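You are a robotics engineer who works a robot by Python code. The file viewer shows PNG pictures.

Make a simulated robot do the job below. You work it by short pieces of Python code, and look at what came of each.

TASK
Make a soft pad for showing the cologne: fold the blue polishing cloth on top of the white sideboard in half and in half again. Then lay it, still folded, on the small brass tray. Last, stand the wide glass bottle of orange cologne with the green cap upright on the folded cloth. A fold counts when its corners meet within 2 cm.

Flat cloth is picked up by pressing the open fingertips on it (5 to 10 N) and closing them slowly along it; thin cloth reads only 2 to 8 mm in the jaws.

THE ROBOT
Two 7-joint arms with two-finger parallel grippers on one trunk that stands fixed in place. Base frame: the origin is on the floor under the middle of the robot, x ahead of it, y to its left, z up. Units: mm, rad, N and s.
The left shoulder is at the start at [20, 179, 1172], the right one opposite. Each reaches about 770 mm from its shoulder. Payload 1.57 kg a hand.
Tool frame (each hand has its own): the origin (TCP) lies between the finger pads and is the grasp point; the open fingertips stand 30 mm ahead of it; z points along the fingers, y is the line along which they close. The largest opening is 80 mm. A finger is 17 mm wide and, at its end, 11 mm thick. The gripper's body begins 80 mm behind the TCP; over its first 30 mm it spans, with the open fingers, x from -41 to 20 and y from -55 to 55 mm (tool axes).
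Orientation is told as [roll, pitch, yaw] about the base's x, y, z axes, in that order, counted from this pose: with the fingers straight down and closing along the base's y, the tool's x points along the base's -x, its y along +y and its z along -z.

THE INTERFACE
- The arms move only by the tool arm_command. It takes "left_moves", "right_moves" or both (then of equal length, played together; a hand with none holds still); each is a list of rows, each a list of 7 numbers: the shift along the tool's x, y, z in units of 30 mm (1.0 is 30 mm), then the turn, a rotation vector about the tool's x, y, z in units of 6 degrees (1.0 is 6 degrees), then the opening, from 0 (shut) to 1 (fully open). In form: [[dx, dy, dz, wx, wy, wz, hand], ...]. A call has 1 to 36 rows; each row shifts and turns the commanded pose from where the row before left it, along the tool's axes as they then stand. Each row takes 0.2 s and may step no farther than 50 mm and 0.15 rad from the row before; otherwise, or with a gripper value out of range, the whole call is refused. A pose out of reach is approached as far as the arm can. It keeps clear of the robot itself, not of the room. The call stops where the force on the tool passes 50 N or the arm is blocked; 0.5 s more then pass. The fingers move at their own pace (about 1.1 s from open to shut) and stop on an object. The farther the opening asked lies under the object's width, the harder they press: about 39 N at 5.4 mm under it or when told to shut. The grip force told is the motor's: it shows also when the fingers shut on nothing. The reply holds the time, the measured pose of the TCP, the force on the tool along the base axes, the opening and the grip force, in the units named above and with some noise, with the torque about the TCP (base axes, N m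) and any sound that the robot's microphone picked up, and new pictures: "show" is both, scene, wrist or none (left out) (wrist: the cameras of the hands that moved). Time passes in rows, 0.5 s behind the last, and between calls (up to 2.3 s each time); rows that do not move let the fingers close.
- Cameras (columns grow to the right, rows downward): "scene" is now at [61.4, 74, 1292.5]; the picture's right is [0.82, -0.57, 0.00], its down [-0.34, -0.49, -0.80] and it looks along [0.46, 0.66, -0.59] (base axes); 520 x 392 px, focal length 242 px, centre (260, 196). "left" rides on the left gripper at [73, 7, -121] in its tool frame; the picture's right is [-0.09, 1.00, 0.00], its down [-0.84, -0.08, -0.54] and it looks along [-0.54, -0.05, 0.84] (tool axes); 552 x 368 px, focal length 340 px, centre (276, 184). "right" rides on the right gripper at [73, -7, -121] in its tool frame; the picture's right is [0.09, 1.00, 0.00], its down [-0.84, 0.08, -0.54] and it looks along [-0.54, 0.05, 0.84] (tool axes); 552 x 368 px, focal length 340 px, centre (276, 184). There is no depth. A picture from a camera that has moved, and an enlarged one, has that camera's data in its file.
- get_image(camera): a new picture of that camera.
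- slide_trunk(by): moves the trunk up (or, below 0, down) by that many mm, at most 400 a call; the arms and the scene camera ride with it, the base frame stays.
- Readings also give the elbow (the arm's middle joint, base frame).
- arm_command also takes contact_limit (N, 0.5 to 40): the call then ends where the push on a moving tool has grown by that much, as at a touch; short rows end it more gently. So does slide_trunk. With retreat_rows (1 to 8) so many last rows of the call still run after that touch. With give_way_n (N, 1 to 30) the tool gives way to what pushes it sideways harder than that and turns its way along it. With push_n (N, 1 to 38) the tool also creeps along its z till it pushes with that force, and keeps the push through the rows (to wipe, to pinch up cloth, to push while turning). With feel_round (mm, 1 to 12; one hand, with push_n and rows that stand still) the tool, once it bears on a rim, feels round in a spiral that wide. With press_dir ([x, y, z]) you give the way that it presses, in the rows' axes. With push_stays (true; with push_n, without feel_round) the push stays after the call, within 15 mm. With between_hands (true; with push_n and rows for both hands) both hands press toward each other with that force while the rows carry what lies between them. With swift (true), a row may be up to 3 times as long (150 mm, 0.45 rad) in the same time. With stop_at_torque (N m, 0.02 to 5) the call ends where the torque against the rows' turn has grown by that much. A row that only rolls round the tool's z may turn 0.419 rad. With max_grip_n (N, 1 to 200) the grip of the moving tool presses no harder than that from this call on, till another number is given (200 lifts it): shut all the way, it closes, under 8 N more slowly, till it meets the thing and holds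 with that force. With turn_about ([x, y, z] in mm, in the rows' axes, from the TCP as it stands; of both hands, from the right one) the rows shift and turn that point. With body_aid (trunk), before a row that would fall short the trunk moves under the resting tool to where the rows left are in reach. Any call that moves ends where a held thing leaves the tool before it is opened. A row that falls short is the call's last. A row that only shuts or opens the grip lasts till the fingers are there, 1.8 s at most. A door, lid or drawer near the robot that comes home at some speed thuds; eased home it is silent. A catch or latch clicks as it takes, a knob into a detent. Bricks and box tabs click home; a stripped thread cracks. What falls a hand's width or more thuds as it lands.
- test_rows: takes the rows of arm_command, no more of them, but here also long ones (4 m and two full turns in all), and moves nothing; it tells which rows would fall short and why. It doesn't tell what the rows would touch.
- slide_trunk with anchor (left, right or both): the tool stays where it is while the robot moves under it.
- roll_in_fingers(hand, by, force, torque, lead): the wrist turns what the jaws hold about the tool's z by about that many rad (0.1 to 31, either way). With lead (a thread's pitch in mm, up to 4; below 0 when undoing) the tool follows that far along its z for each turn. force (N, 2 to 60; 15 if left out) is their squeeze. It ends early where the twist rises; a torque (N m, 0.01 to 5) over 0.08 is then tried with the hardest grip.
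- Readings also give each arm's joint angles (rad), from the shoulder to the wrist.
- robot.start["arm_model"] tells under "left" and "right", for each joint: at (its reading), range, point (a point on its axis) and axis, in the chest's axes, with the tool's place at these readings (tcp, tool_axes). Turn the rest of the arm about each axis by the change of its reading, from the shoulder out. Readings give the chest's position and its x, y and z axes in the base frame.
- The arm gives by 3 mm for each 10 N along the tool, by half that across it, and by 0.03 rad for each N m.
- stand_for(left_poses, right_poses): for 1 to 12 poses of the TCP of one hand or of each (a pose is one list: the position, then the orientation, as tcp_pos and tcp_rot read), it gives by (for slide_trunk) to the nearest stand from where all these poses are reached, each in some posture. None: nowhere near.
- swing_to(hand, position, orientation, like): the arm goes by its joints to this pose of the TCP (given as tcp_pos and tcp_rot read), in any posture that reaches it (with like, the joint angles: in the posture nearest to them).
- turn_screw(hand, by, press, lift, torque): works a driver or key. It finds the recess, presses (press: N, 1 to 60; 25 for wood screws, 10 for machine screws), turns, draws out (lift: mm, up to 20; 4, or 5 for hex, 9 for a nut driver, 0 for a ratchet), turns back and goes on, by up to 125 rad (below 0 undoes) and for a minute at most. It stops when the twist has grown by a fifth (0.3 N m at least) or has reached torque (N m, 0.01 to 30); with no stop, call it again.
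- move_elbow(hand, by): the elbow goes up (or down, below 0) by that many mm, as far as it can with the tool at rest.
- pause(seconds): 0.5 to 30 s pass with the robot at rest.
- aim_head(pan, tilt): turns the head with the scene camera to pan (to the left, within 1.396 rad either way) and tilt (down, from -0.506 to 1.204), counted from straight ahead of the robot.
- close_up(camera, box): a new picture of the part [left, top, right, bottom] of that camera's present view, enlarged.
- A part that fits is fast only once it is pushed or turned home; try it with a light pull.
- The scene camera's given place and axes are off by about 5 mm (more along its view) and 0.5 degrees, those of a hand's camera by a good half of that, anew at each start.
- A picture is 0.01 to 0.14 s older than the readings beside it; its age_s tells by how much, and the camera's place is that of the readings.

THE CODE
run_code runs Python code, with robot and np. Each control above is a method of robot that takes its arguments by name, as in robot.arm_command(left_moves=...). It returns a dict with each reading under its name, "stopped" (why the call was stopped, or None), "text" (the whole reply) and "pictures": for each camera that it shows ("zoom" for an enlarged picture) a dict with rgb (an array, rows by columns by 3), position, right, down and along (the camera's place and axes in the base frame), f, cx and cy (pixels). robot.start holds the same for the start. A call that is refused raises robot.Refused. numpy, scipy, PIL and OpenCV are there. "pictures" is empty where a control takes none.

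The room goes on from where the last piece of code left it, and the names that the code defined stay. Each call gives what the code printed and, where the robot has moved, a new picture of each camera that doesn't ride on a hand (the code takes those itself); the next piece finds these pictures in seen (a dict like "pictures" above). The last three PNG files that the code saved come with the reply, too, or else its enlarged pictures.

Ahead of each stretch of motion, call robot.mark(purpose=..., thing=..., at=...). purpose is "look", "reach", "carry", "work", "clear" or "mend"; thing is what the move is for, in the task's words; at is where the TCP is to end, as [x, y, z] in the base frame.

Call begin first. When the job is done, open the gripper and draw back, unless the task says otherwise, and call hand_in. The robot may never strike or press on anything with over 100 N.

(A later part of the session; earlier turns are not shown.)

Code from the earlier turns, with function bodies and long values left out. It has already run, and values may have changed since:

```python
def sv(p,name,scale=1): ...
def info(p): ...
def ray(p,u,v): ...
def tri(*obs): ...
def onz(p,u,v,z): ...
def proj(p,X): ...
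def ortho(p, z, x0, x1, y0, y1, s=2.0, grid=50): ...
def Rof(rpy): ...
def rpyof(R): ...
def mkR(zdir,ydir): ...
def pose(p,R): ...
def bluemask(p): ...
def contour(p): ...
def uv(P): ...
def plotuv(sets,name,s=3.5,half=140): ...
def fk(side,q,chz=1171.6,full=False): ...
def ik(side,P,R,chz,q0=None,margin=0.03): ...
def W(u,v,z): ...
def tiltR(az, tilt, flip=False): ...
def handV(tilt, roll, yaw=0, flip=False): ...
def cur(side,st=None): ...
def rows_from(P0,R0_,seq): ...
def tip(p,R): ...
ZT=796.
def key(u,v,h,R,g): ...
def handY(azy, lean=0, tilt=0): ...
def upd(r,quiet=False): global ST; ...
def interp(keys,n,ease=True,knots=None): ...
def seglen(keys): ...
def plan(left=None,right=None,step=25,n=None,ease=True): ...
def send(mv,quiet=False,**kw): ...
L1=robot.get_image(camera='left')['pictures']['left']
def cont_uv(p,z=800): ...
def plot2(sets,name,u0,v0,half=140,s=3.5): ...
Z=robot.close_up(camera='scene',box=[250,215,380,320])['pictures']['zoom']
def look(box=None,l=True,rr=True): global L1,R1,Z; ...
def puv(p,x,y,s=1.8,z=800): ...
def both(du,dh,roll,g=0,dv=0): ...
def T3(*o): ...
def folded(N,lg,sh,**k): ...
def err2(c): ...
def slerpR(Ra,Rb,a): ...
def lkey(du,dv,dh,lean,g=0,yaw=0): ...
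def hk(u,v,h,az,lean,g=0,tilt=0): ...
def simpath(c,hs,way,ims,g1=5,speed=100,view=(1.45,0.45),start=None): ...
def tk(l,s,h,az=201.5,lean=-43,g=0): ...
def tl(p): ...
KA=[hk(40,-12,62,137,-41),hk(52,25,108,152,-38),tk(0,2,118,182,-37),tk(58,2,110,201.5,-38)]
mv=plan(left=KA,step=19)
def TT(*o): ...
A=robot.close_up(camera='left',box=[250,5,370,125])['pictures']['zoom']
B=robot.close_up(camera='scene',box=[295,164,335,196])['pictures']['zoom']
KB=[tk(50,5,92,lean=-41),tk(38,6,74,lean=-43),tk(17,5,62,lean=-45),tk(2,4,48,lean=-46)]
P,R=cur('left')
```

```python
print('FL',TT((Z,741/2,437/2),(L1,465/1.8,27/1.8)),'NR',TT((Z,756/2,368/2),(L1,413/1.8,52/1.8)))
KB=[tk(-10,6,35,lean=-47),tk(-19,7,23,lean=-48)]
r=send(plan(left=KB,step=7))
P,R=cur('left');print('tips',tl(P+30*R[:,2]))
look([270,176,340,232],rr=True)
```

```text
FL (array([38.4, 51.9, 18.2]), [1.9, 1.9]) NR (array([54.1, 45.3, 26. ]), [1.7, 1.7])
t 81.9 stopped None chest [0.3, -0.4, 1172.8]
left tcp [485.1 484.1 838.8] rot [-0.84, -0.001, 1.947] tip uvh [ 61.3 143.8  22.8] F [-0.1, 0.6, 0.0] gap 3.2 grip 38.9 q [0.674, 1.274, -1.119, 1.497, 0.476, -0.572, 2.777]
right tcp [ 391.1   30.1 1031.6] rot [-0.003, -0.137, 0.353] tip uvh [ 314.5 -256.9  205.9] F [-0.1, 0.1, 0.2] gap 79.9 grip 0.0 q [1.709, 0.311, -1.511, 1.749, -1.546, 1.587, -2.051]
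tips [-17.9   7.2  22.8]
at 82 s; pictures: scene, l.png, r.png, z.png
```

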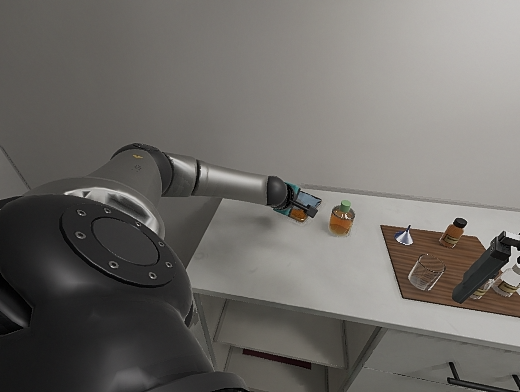

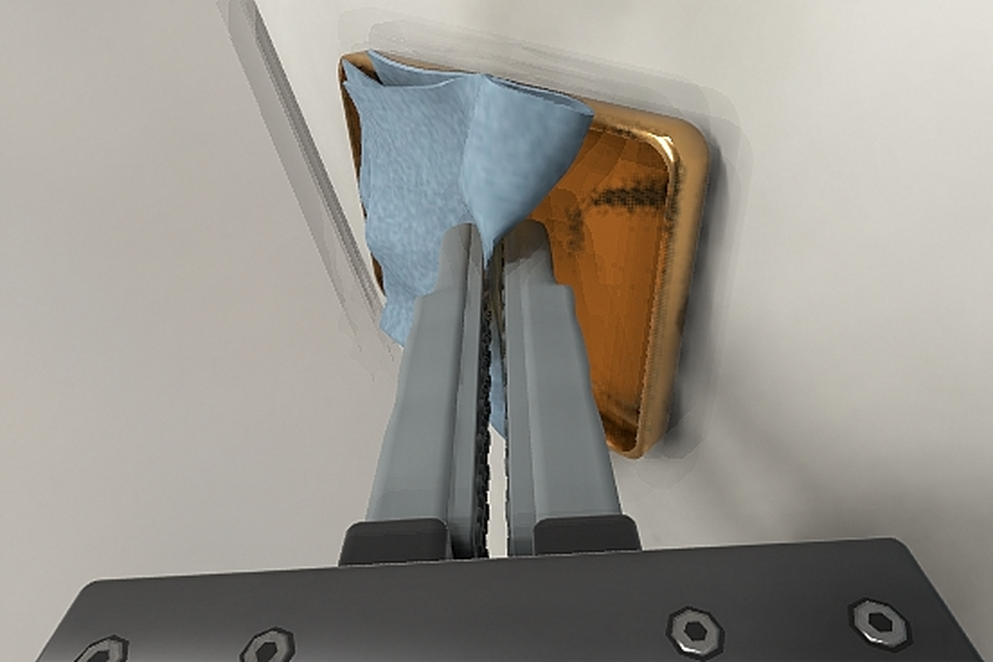

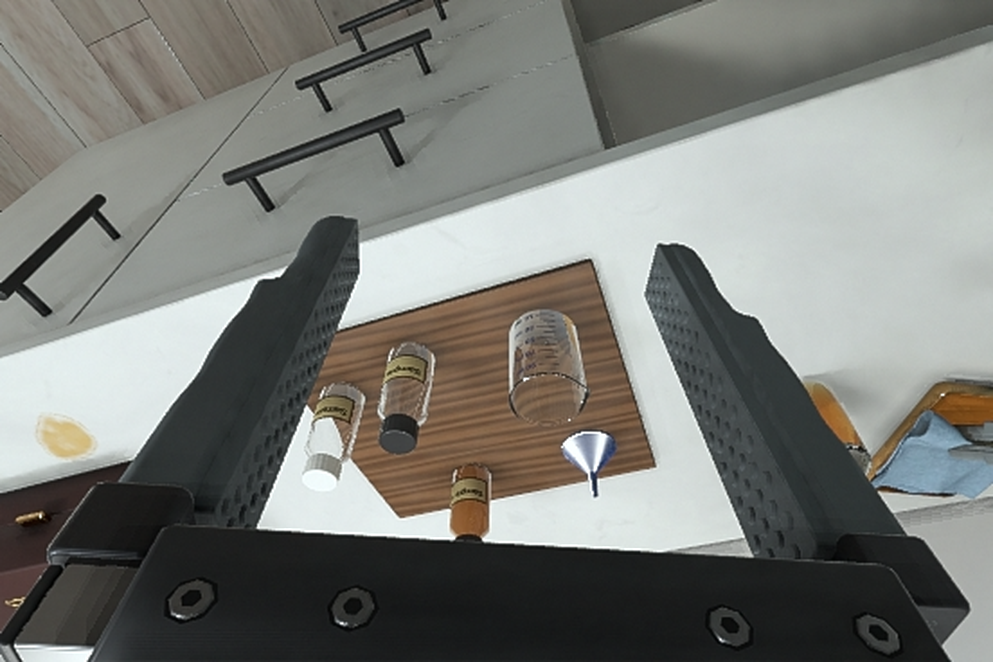

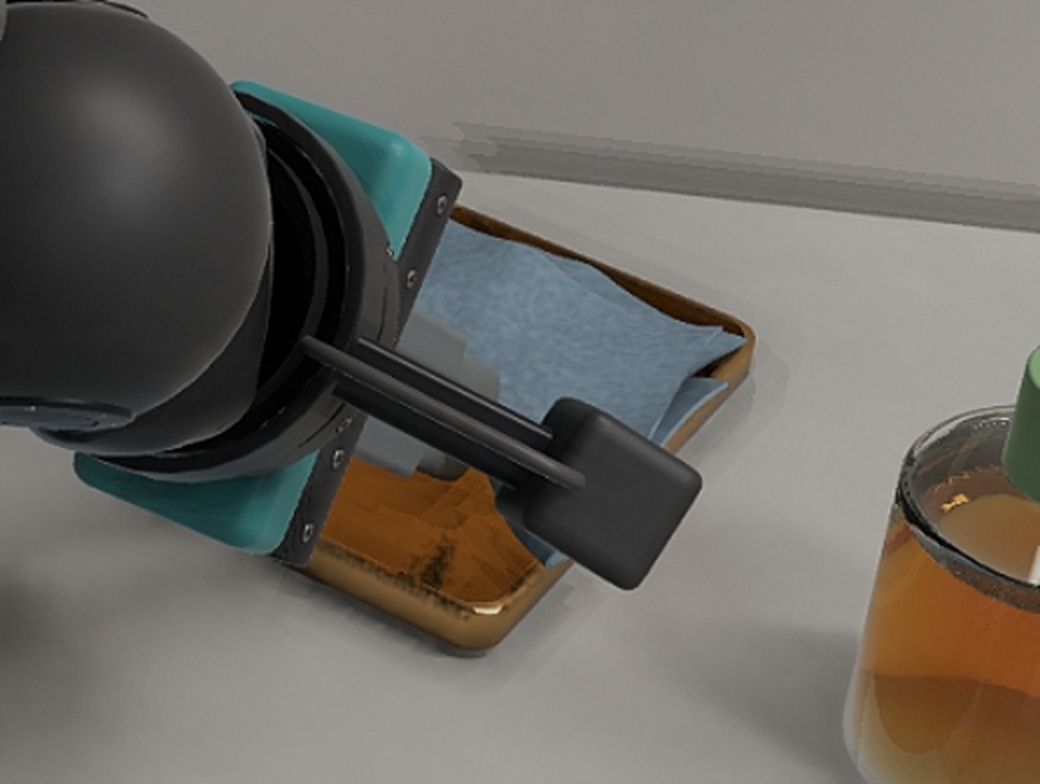

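```python
A=robot.close_up(camera='left',box=[175,15,265,75])['pictures']['zoom'];sv(A,'z2.png',2)
B=robot.close_up(camera='scene',box=[303,189,329,209])['pictures']['zoom'];sv(B,'z3.png',2)
Cc=robot.close_up(camera='right',box=[476,205,552,290])['pictures']['zoom'];sv(Cc,'z4.png',2)
```

```text
at 82 s; pictures: z2.png, z3.png, z4.png
```

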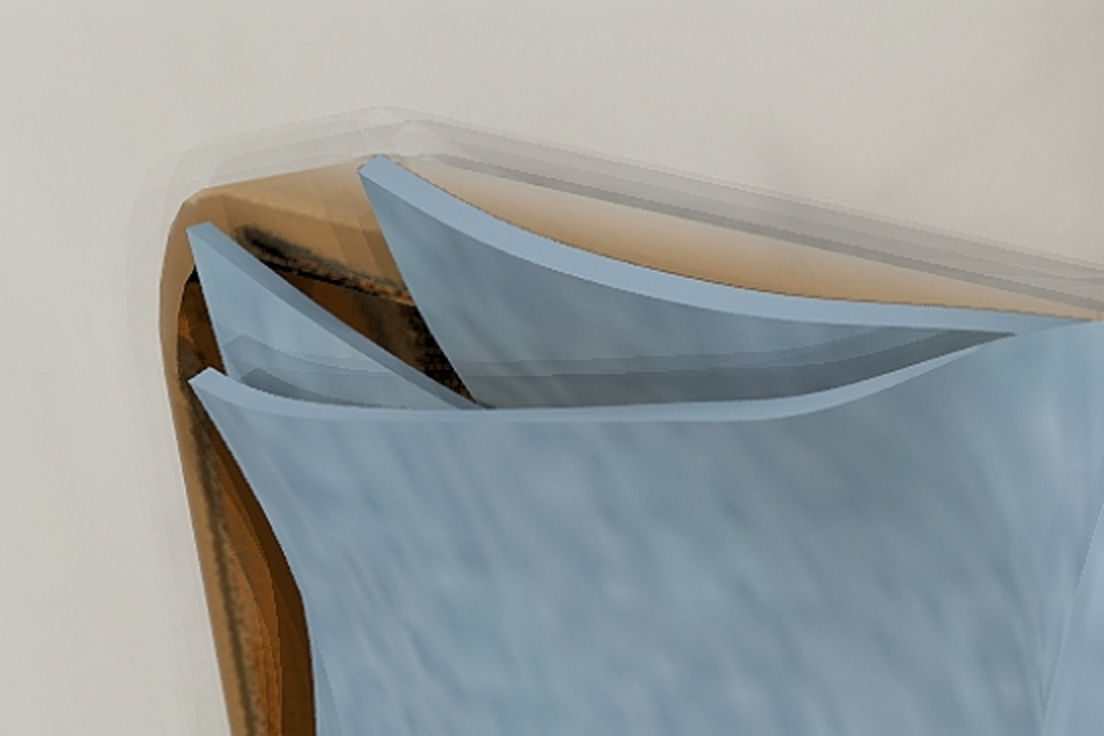

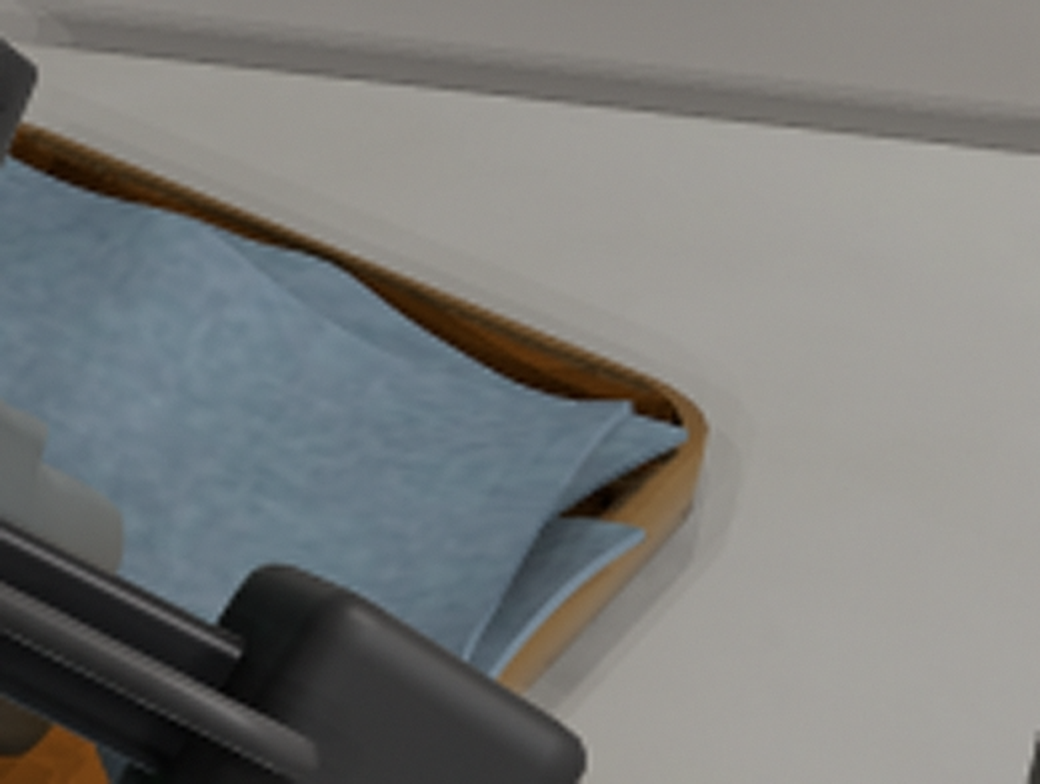

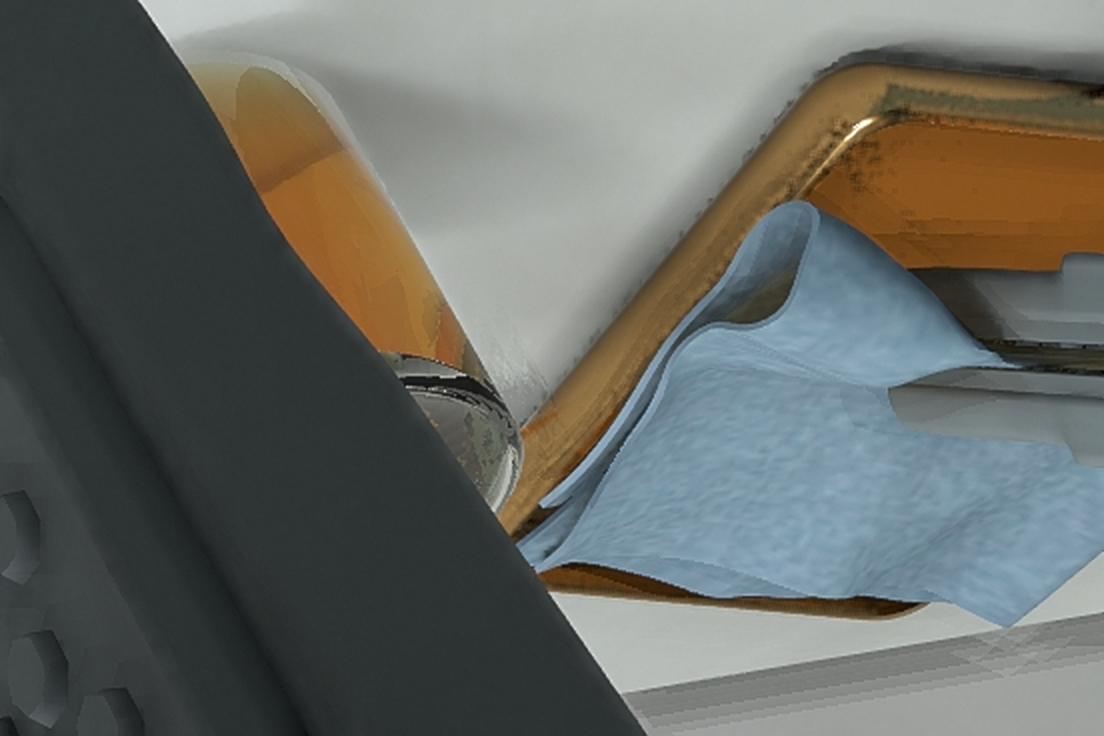

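```python
cs={'FL':TT((B,644/2,534/2),(A,370/2,163/2),(Cc,542/2,504/2)),'NR':TT((B,688/2,435/2),(A,197/2,226/2)),'NL':TT((B,631/2,403/2),(A,199/2,373/2),(Cc,538/2,572/2))}
print(cs)
cs2={'FL':TT((B,644/2,534/2),(A,370/2,163/2)),'NR':TT((B,688/2,435/2),(A,197/2,226/2)),'NL':TT((B,631/2,403/2),(A,199/2,373/2))};print(cs2)
for a,b in(('FL','NR'),('FL','NL'),('NR','NL')): print(a,b,np.linalg.norm(cs[a][0]-cs[b][0]),np.linalg.norm(cs2[a][0]-cs2[b][0]))
print('crease corner',TT((Cc,1008/2,628/2),(L1,378/1.8,327/1.8)),'apex',TT((Cc,800/2,203/2),(L1,594/1.8,114/1.8)))
```

```text
{'FL': (array([23.3, 54.2, 27.5]), [1.5, 1.7, 0.6]), 'NR': (array([35. , 51. , 30.5]), [0.9, 0.9]), 'NL': (array([42.9, 42.6, 26.3]), [1.3, 1.3, 0.6])}
{'FL': (array([11.9, 57.5, 35.6]), [1.0, 1.0]), 'NR': (array([35. , 51. , 30.5]), [0.9, 0.9]), 'NL': (array([32.2, 46. , 33.3]), [0.5, 0.5])}
FL NR 12.495199078045935 24.533038947509134
FL NL 22.807016464237492 23.444189045475643
NR NL 12.272326592785898 6.378087487640787
crease corner (array([ 33.7, -37.2,  35.4]), [1.1, 1.1]) apex (array([-48.5,  50.6,  21.5]), [1.1, 1.1])
at 82 s; pictures: none, as the robot has not moved
```

```python
for n,a_,b_,c__ in(('FL',(370,163),(644,534),(542,504)),('NL',(199,373),(631,403),(538,572)),('NR',(197,226),(688,435),(512,556))):
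    print(n,TT((A,a_[0]/2,a_[1]/2),(Cc,c__[0]/2,c__[1]/2)),TT((B,b_[0]/2,b_[1]/2),(Cc,c__[0]/2,c__[1]/2)))
    print('   ',[tl(onz(A,a_[0]/2,a_[1]/2,ZT+h)).tolist() for h in(16,20,24,28)])
print('cam',tl(A['position']),tl(Cc['position']),tl(B['position']))
```

```text
FL (array([24.3, 53.9, 27.7]), [1.1, 1.1]) (array([24.2, 53.5, 25.7]), [0.6, 0.6])
    [[46.0, 48.5, 16.0], [39.3, 50.1, 20.0], [32.5, 51.8, 24.0], [25.8, 53.4, 28.0]]
NL (array([43.9, 42.4, 26.4]), [0.7, 0.7]) (array([44.2, 41.9, 24.5]), [0.7, 0.7])
    [[64.9, 36.4, 16.0], [57.5, 38.5, 20.0], [50.0, 40.6, 24.0], [42.5, 42.6, 28.0]]
NR (array([40.8, 49. , 26.5]), [1.2, 1.2]) (array([40.2, 49.8, 25.8]), [0.1, 0.1])
    [[62.6, 43.5, 16.0], [55.2, 45.3, 20.0], [47.8, 47.1, 24.0], [40.4, 48.9, 28.0]]
cam [-128.1   90.   119.2] [-349.1  430.4  344.2] [-562.4  283.   498.6]
at 82 s; pictures: none, as the robot has not moved
```

```python
KB=[tk(-18,-1,25,lean=-48),tk(-19,0,24,az=196,lean=-48),tk(-20,1,23,az=191,lean=-48)]
robot.mark(purpose='work',thing='folded cloth',at=[float(x) for x in KB[-1][0]])
r=send(plan(left=KB,n=7))
P,R=cur('left');print('tips',tl(P+30*R[:,2]))
def views():
    global A,B,Cc,L1
    L1=robot.get_image(camera='left')['pictures']['left'];sv(L1,'l.png',1.8)
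    A=robot.close_up(camera='left',box=[175,5,280,75])['pictures']['zoom'];sv(A,'z2.png',2)
    B=robot.close_up(camera='scene',box=[283,185,333,223])['pictures']['zoom'];sv(B,'z3.png',2)
    Cc=robot.close_up(camera='right',box=[476,205,552,290])['pictures']['zoom'];sv(Cc,'z4.png',2)
views()
```

```text
t 83.6 stopped None chest [0.3, -0.4, 1172.8]
left tcp [480.5 492.1 839.5] rot [-0.841, -0.002, 1.764] tip uvh [ 55.9 144.2  23.5] F [0.7, 0.2, -0.1] gap 3.2 grip 39.0 q [0.728, 1.33, -1.218, 1.424, 0.747, -0.332, 2.433]
right tcp [ 391.1   30.  1031.6] rot [-0.003, -0.138, 0.35] tip uvh [ 314.5 -257.   205.9] F [-0.2, -0.8, -0.1] gap 79.9 grip 0.1 q [1.709, 0.311, -1.511, 1.749, -1.546, 1.587, -2.051]
tips [-20.    2.3  23.5]
at 84 s; pictures: scene, z2.png, z3.png, z4.png
```

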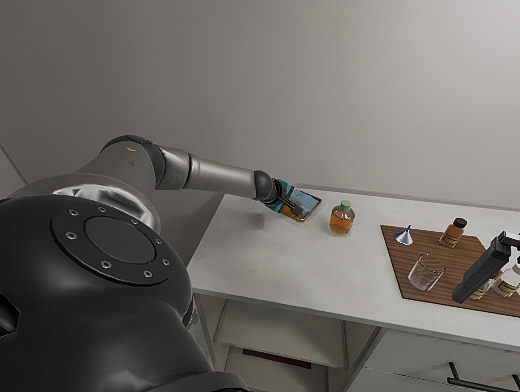

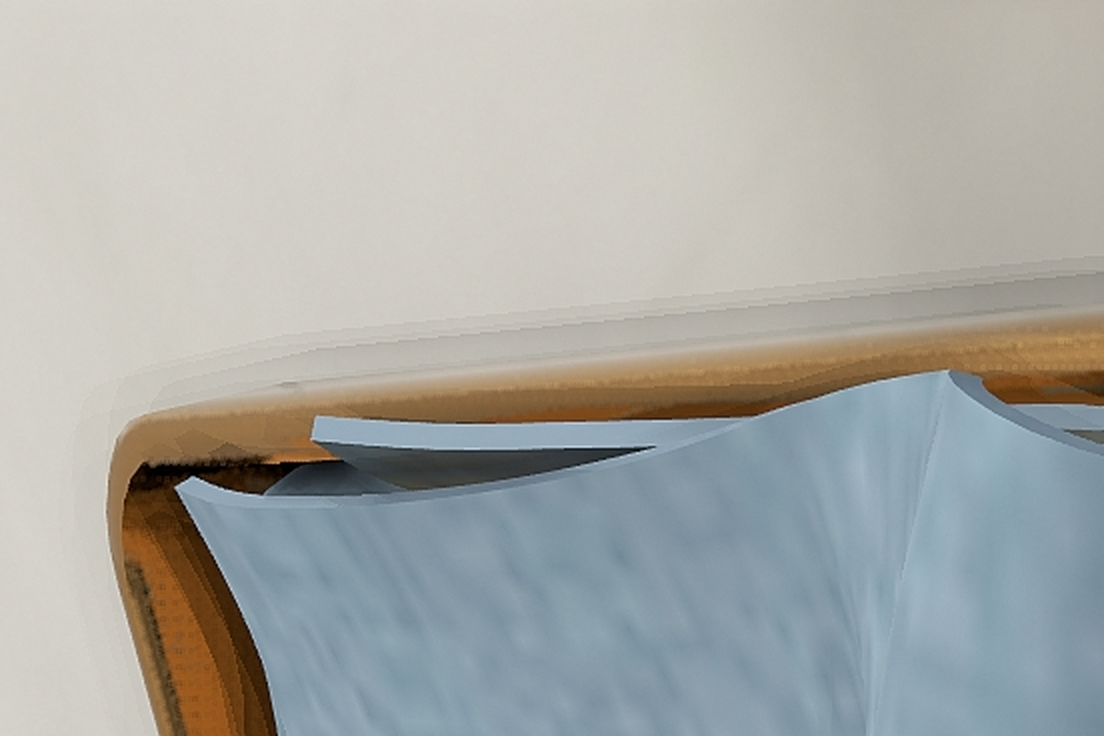

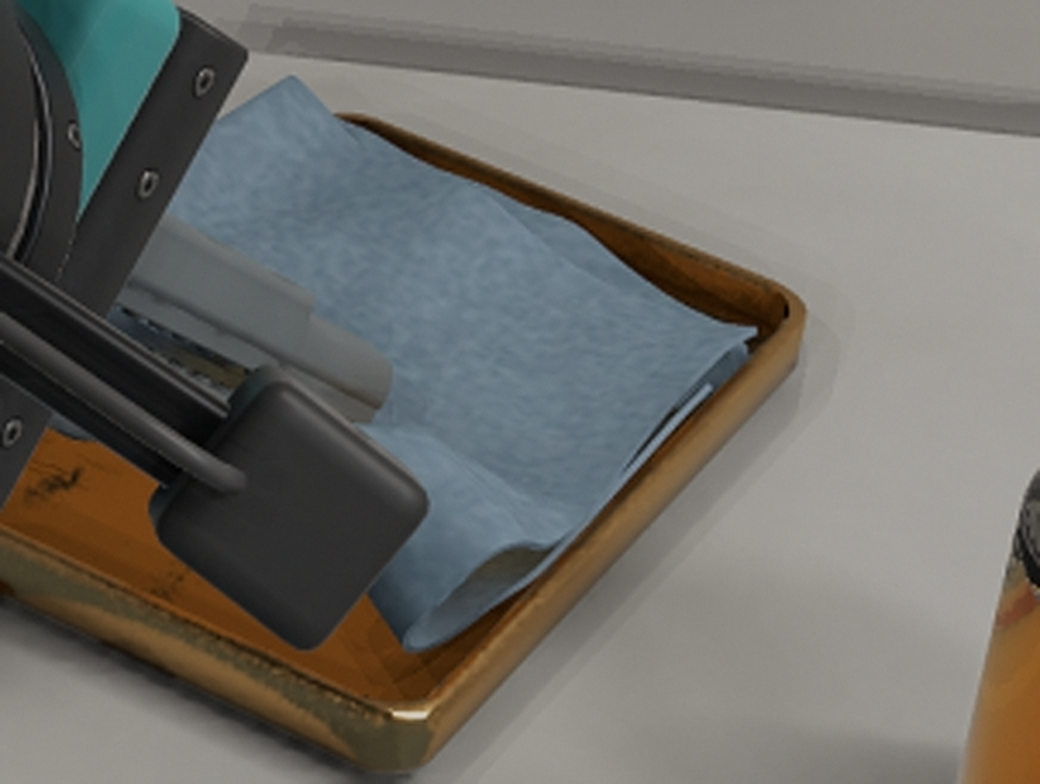

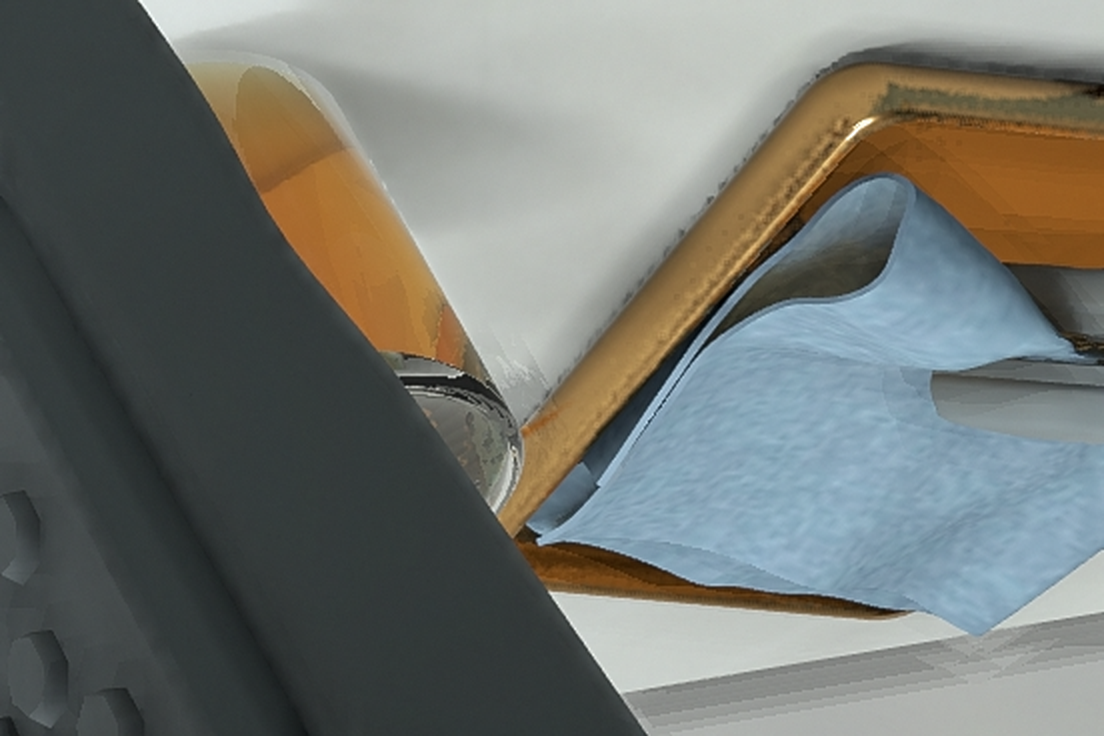

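```python
print('FL',TT((A,315/2,425/2),(Cc,597/2,485/2)),TT((B,710/2,387/2),(Cc,597/2,485/2)))
print('NL',TT((A,182/2,483/2),(Cc,538/2,542/2)),TT((B,757/2,330/2),(Cc,538/2,542/2)))
a=robot.close_up(camera='left',box=[183,30,243,70])['pictures']['zoom'];sv(a,'z2.png',2)
b=robot.close_up(camera='scene',box=[308,196,326,210])['pictures']['zoom'];sv(b,'z3.png',2)
c3=robot.close_up(camera='right',box=[482,245,522,278])['pictures']['zoom'];sv(c3,'z4.png',2)
```

```text
FL (array([16.6, 48.9, 27.9]), [0.4, 0.4]) (array([17.1, 48. , 26.1]), [0.6, 0.6])
NL (array([37.6, 45.7, 24.5]), [0.4, 0.4]) (array([37.3, 45.6, 23.5]), [0.5, 0.5])
at 84 s; pictures: z2.png, z3.png, z4.png
```

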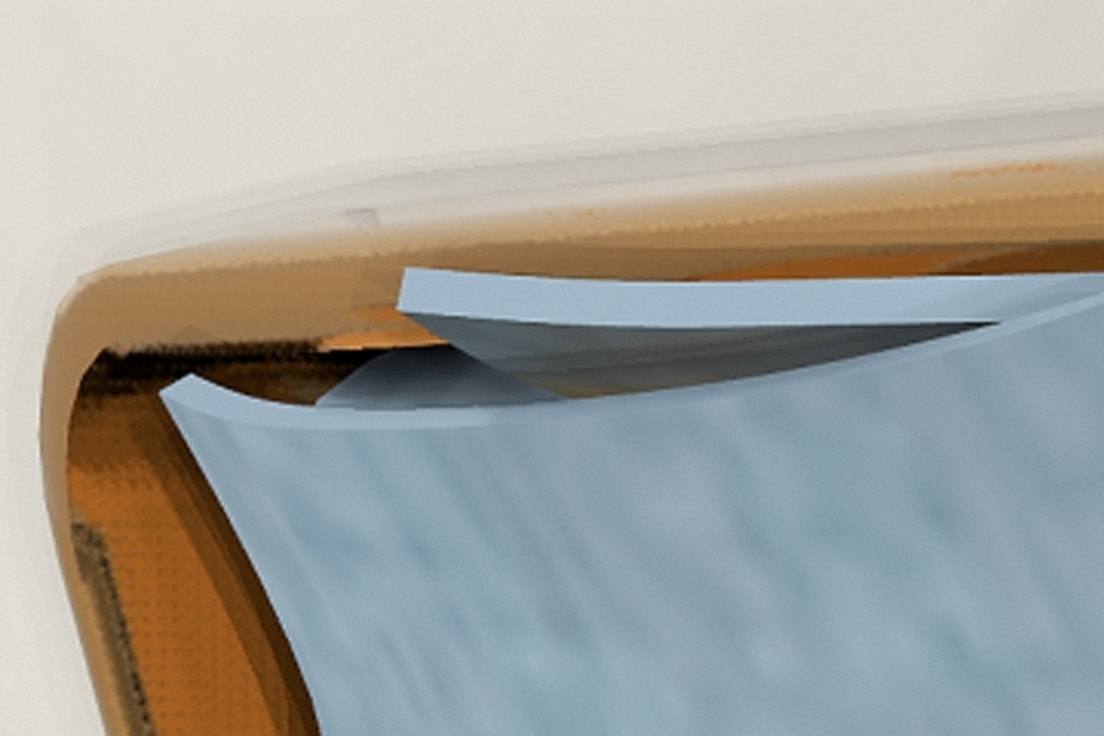

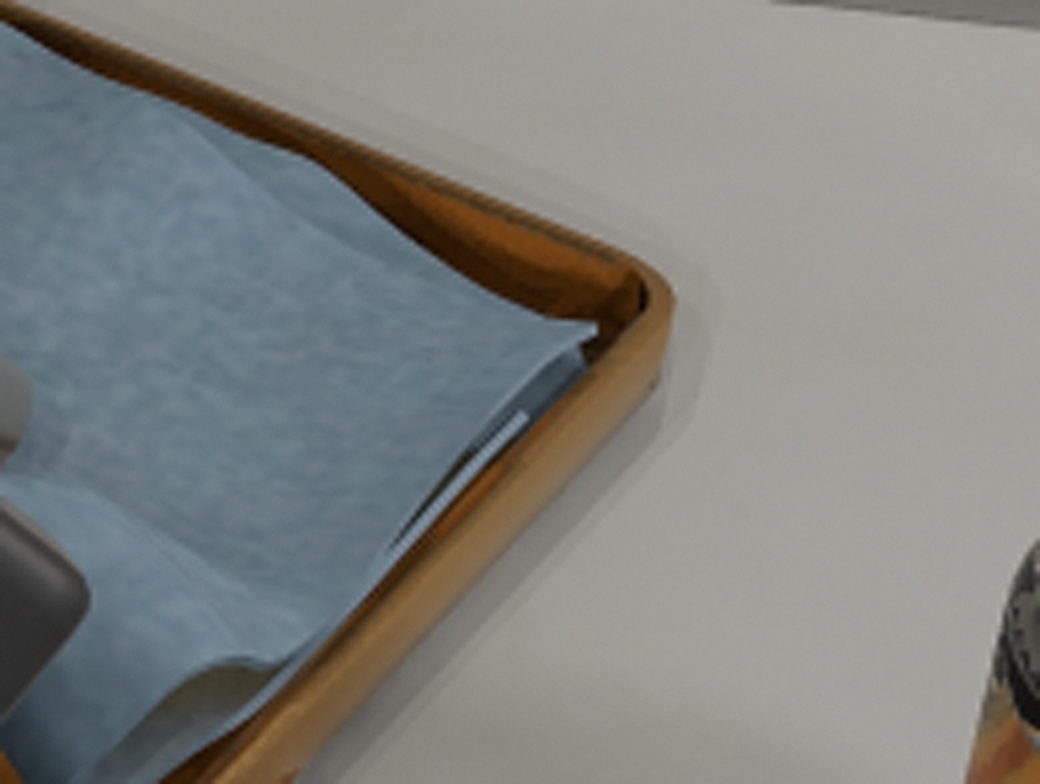

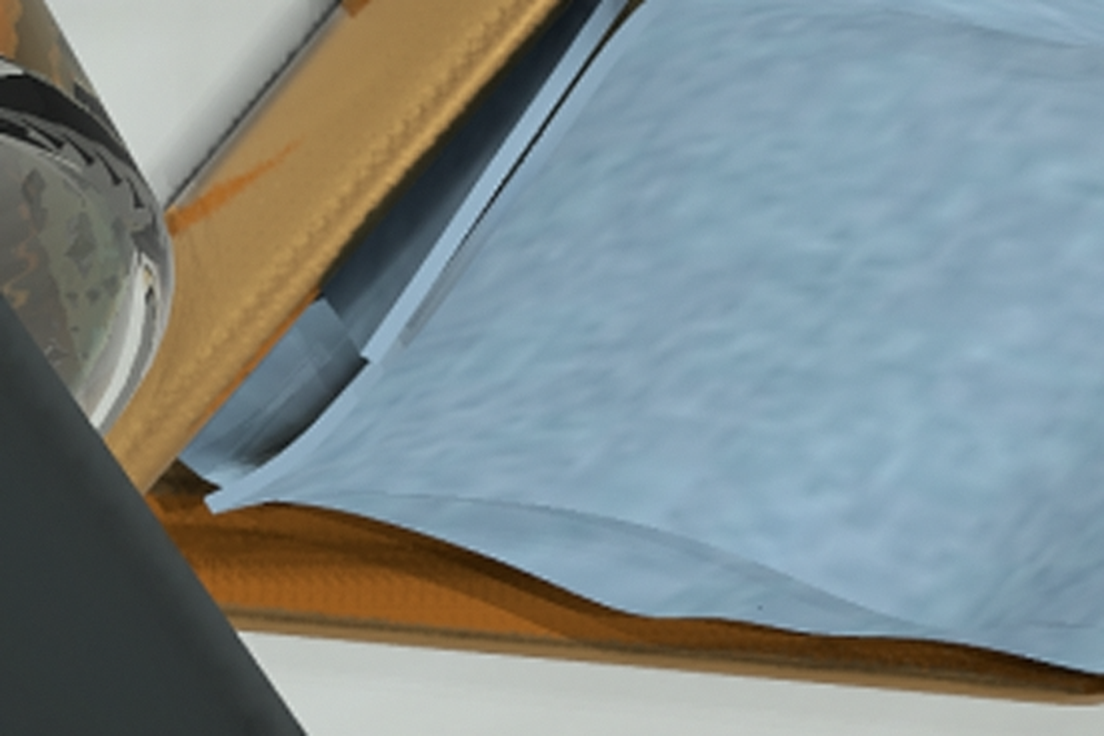

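```python
K=[tk(-6,-6,56,az=195,lean=-46),tk(20,-24,92,az=200,lean=-43),tk(42,-38,104,az=203,lean=-42)]
KB=[tk(37,-36,88,az=203,lean=-43),tk(27,-31,72,az=203,lean=-44),tk(10,-21,57,az=203,lean=-46),tk(-5,-12,42,az=203,lean=-47),tk(-14,-7,30,az=203,lean=-48),tk(-21,-5,21,az=203,lean=-48)]
t=robot.test_rows(**plan(left=K+KB,step=12))['text'];print(t)
if t.startswith('every'):
    robot.mark(purpose='mend',thing='folded cloth',at=[float(x) for x in KB[-1][0]])
    r=send(plan(left=K,step=13))
    P,R=cur('left');print('tips',tl(P+30*R[:,2]))
    look([262,160,342,225],rr=False)
    Cc=robot.close_up(camera='right',box=[476,205,552,330])['pictures']['zoom'];sv(Cc,'z4.png',2)
```

```text
every row is in reach
t 85.8 stopped None chest [0.7, 0.3, 1175.7]
left tcp [532.5 543.6 923.5] rot [-0.735, 0.001, 1.973] tip uvh [ 50.4 217.4 105.2] F [-0.1, 0.2, 0.8] gap 3.2 grip 39.1 q [1.073, 1.196, -1.192, 1.143, 1.122, -0.737, 2.061]
right tcp [ 391.2   30.  1031.4] rot [-0.003, -0.135, 0.353] tip uvh [ 314.6 -257.   205.7] F [0.5, -1.1, 0.0] gap 79.9 grip 0.1 q [1.705, 0.312, -1.513, 1.751, -1.55, 1.585, -2.049]
tips [ 42.1 -36.8 105.2]
at 86 s; pictures: scene, l.png, z.png, z4.png
```

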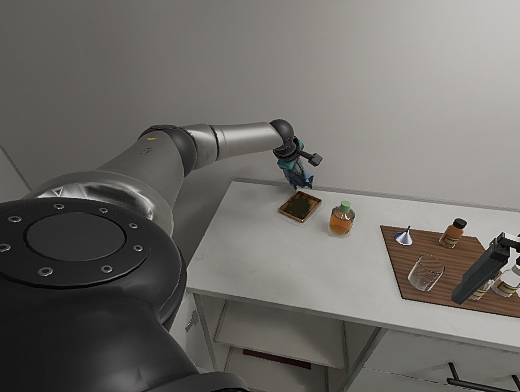

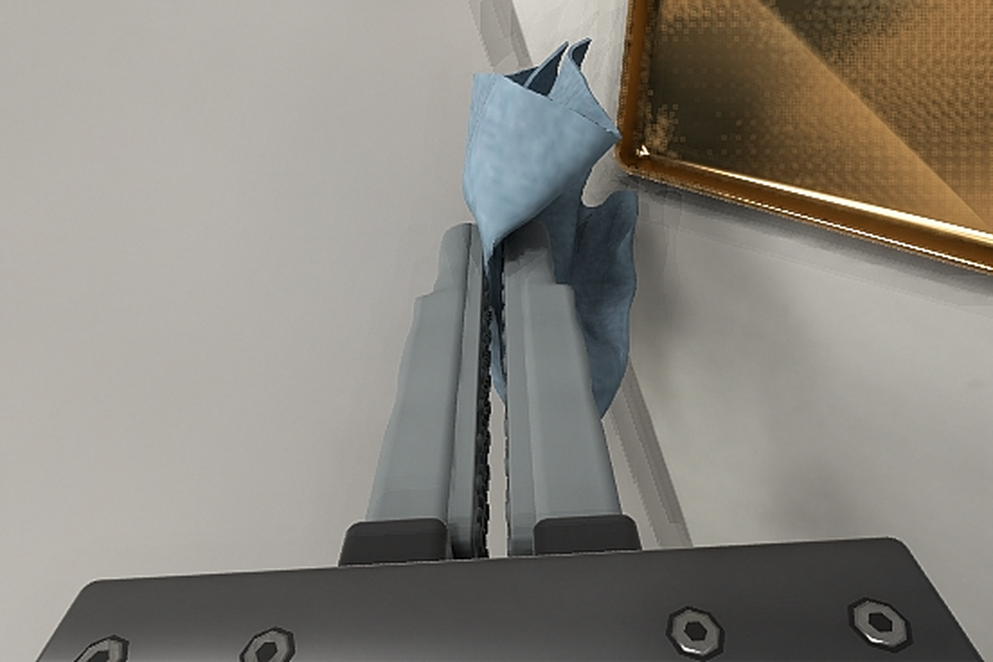

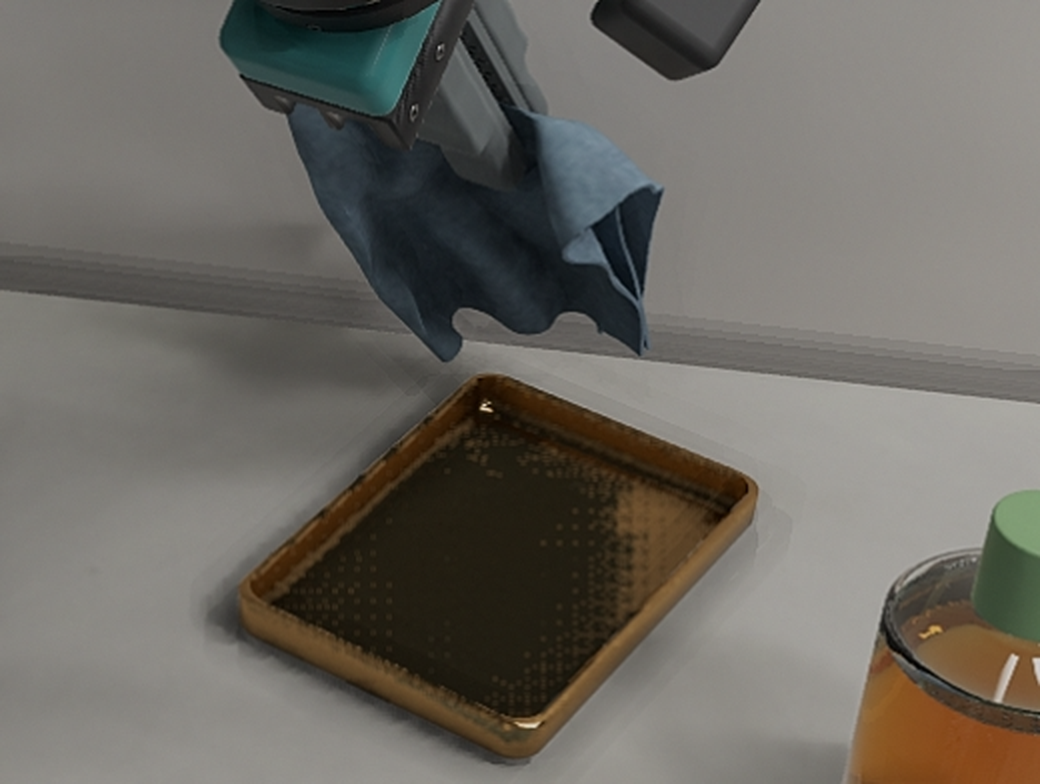

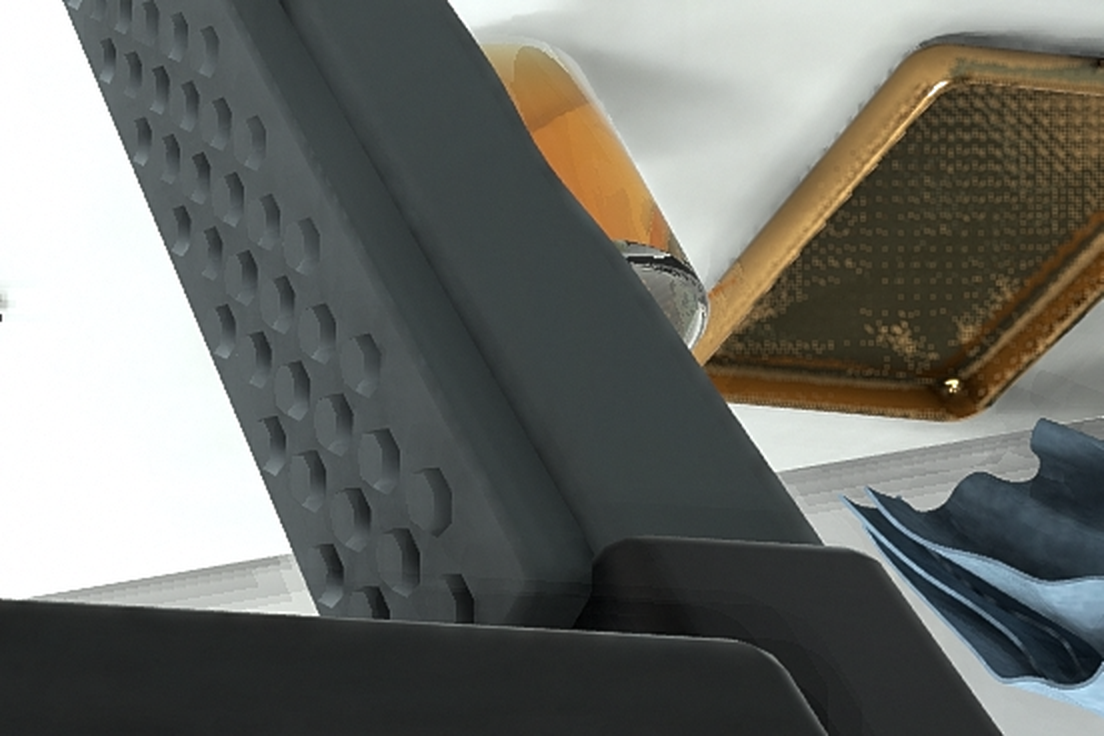

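```python
r=send(plan(left=KB,step=8))
P,R=cur('left');print('tips',tl(P+30*R[:,2]))
views()
```

```text
t 89.5 stopped None chest [0.6, 0.3, 1175.7]
left tcp [479.7 497.6 834.9] rot [-0.829, 0.005, 1.967] tip uvh [ 47.5 149.3  18.6] F [-0.3, 0.3, 1.0] gap 3.2 grip 38.6 q [0.7, 1.288, -1.169, 1.464, 0.504, -0.541, 2.784]
right tcp [ 391.1   30.  1031.6] rot [-0.005, -0.14, 0.352] tip uvh [ 314.6 -256.9  205.9] F [-0.2, -0.6, 0.0] gap 79.9 grip 0.1 q [1.705, 0.312, -1.513, 1.751, -1.55, 1.585, -2.051]
tips [-19.5  -7.6  18.6]
at 89 s; pictures: scene, z2.png, z3.png, z4.png
```

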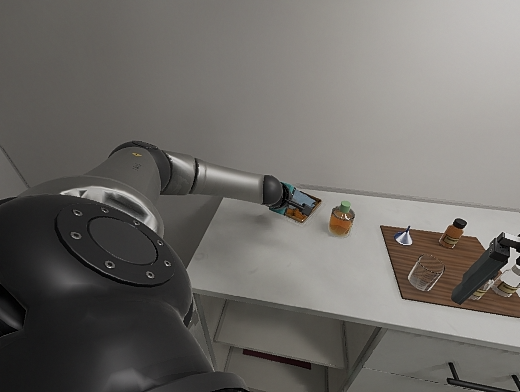

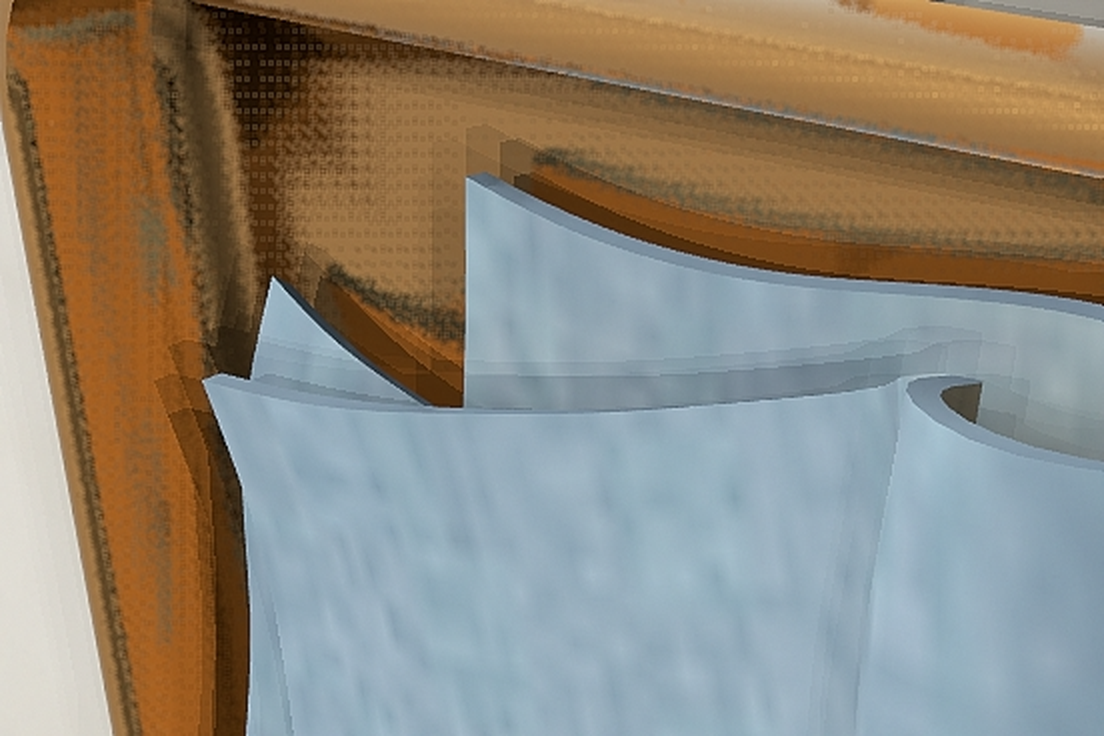

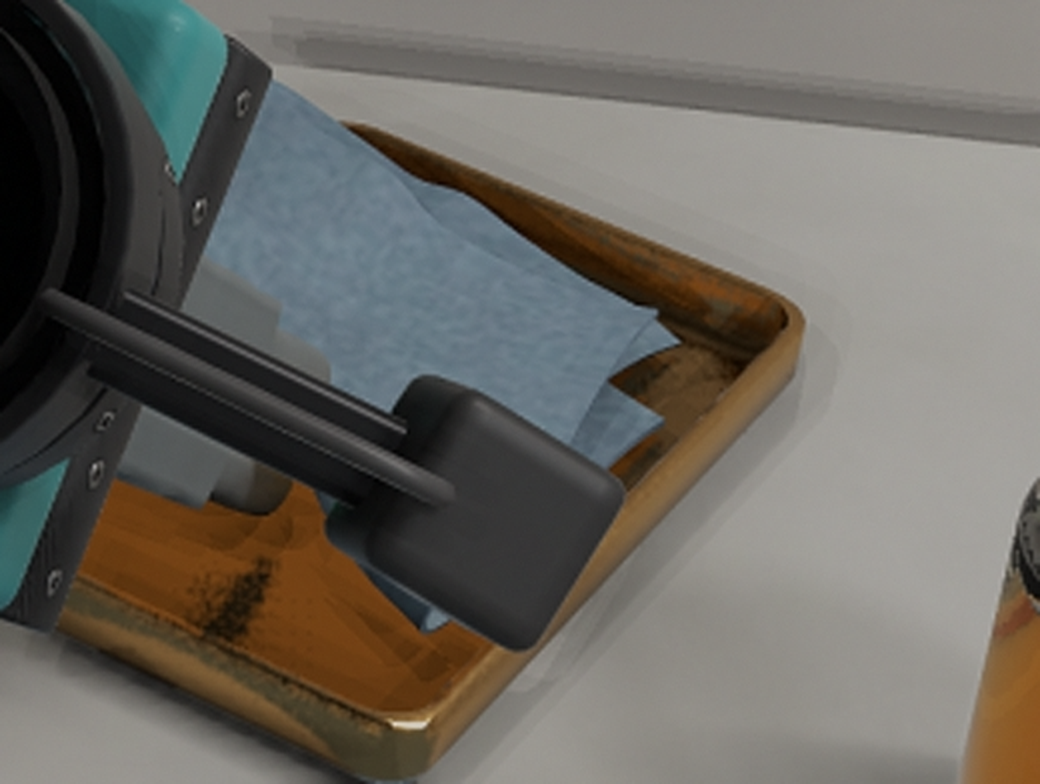

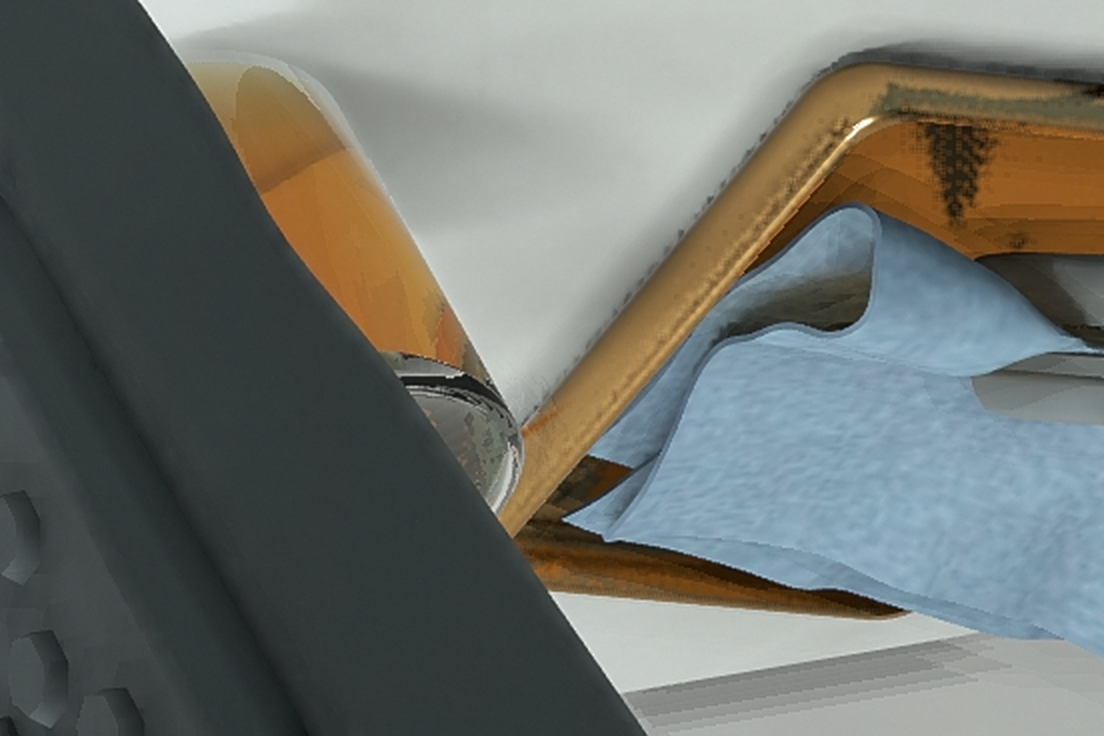

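```python
print('NL',TT((A,204/2,379/2),(Cc,606/2,541/2)),TT((B,657/2,312/2),(Cc,606/2,541/2)))
print('NR',TT((A,273/2,276/2),(Cc,563/2,519/2)),TT((B,682/2,342/2),(Cc,563/2,519/2)))
for n,p in(('FL',(468,177)),('NR',(273,276)),('NL',(204,379))): print(n,[tl(onz(A,p[0]/2,p[1]/2,ZT+h)).tolist() for h in(8,12,16,20)])
for n,p in(('FL',(664,421)),('NR',(682,342)),('NL',(657,312))): print(n,[tl(onz(B,p[0]/2,p[1]/2,ZT+h)).tolist() for h in(8,12,16,20)])
print('rim check (near right corner top)',TT((B,410/2,725/2),(Cc,865/2,120/2)))
sv(L1,'l.png',1.8)
```

```text
NL (array([38.8, 30.4, 22.2]), [0.9, 0.9]) (array([41.4, 27.2, 18. ]), [0.7, 0.7])
NR (array([42.1, 33.4, 15.5]), [0.9, 0.9]) (array([44., 31., 12.]), [0.5, 0.5])
FL [[36.5, 37.4, 8.0], [30.5, 38.8, 12.0], [24.6, 40.3, 16.0], [18.6, 41.8, 20.0]]
NR [[56.4, 29.5, 8.0], [49.7, 31.3, 12.0], [43.0, 33.0, 16.0], [36.3, 34.8, 20.0]]
NL [[65.5, 22.5, 8.0], [58.5, 24.5, 12.0], [51.4, 26.6, 16.0], [44.4, 28.6, 20.0]]
FL [[28.3, 36.7, 8.0], [23.5, 38.7, 12.0], [18.7, 40.7, 16.0], [13.9, 42.7, 20.0]]
NR [[48.2, 29.1, 8.0], [43.3, 31.2, 12.0], [38.3, 33.3, 16.0], [33.4, 35.3, 20.0]]
NL [[52.8, 22.2, 8.0], [47.8, 24.3, 12.0], [42.8, 26.4, 16.0], [37.8, 28.5, 20.0]]
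rim check (near right corner top) (array([-63.3,  44.7,  13.8]), [0.7, 0.7])
at 89 s; pictures: l.png
```

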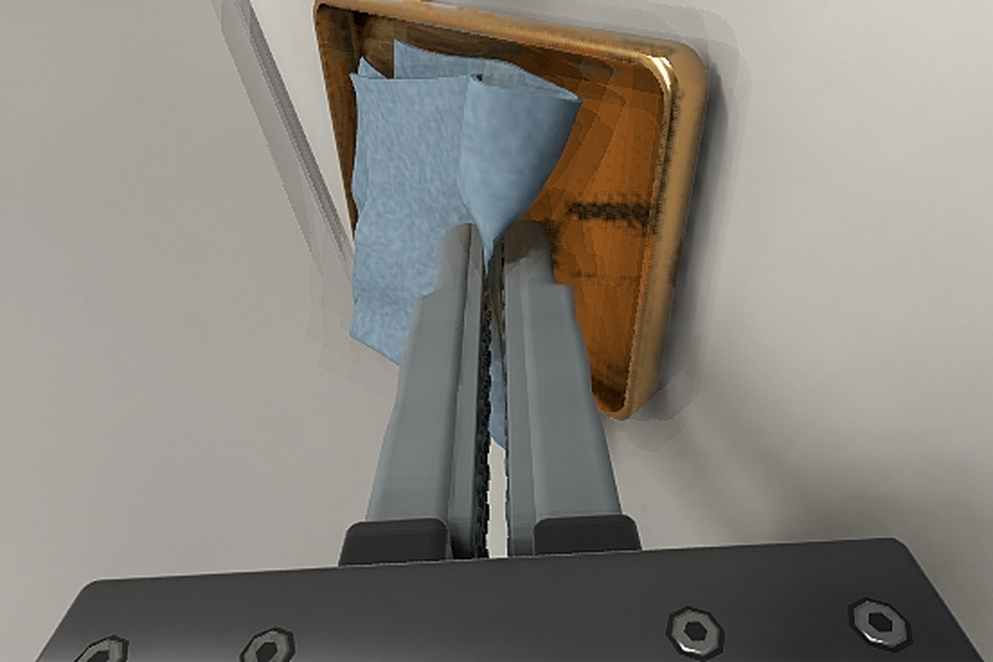

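```python
KB=[tk(-19.5,-8,21,az=196,lean=-48)]
robot.mark(purpose='work',thing='folded cloth',at=[float(x) for x in KB[-1][0]])
r=send(plan(left=KB,n=4))
P,R=cur('left');print('tips',tl(P+30*R[:,2]))
views()
```

```text
t 90.6 stopped None chest [0.6, 0.3, 1175.7]
left tcp [476.9 500.7 836.6] rot [-0.843, -0.003, 1.856] tip uvh [ 45.5 148.7  20.6] F [-0.6, -0.3, -0.5] gap 3.2 grip 38.5 q [0.705, 1.323, -1.204, 1.442, 0.574, -0.401, 2.655]
right tcp [ 391.    30.  1031.6] rot [-0.005, -0.14, 0.352] tip uvh [ 314.6 -257.   205.9] F [-0.2, -0.1, 0.1] gap 79.9 grip 0.0 q [1.705, 0.312, -1.513, 1.751, -1.55, 1.585, -2.051]
tips [-20.9  -9.   20.6]
at 91 s; pictures: scene, z2.png, z3.png, z4.png
```

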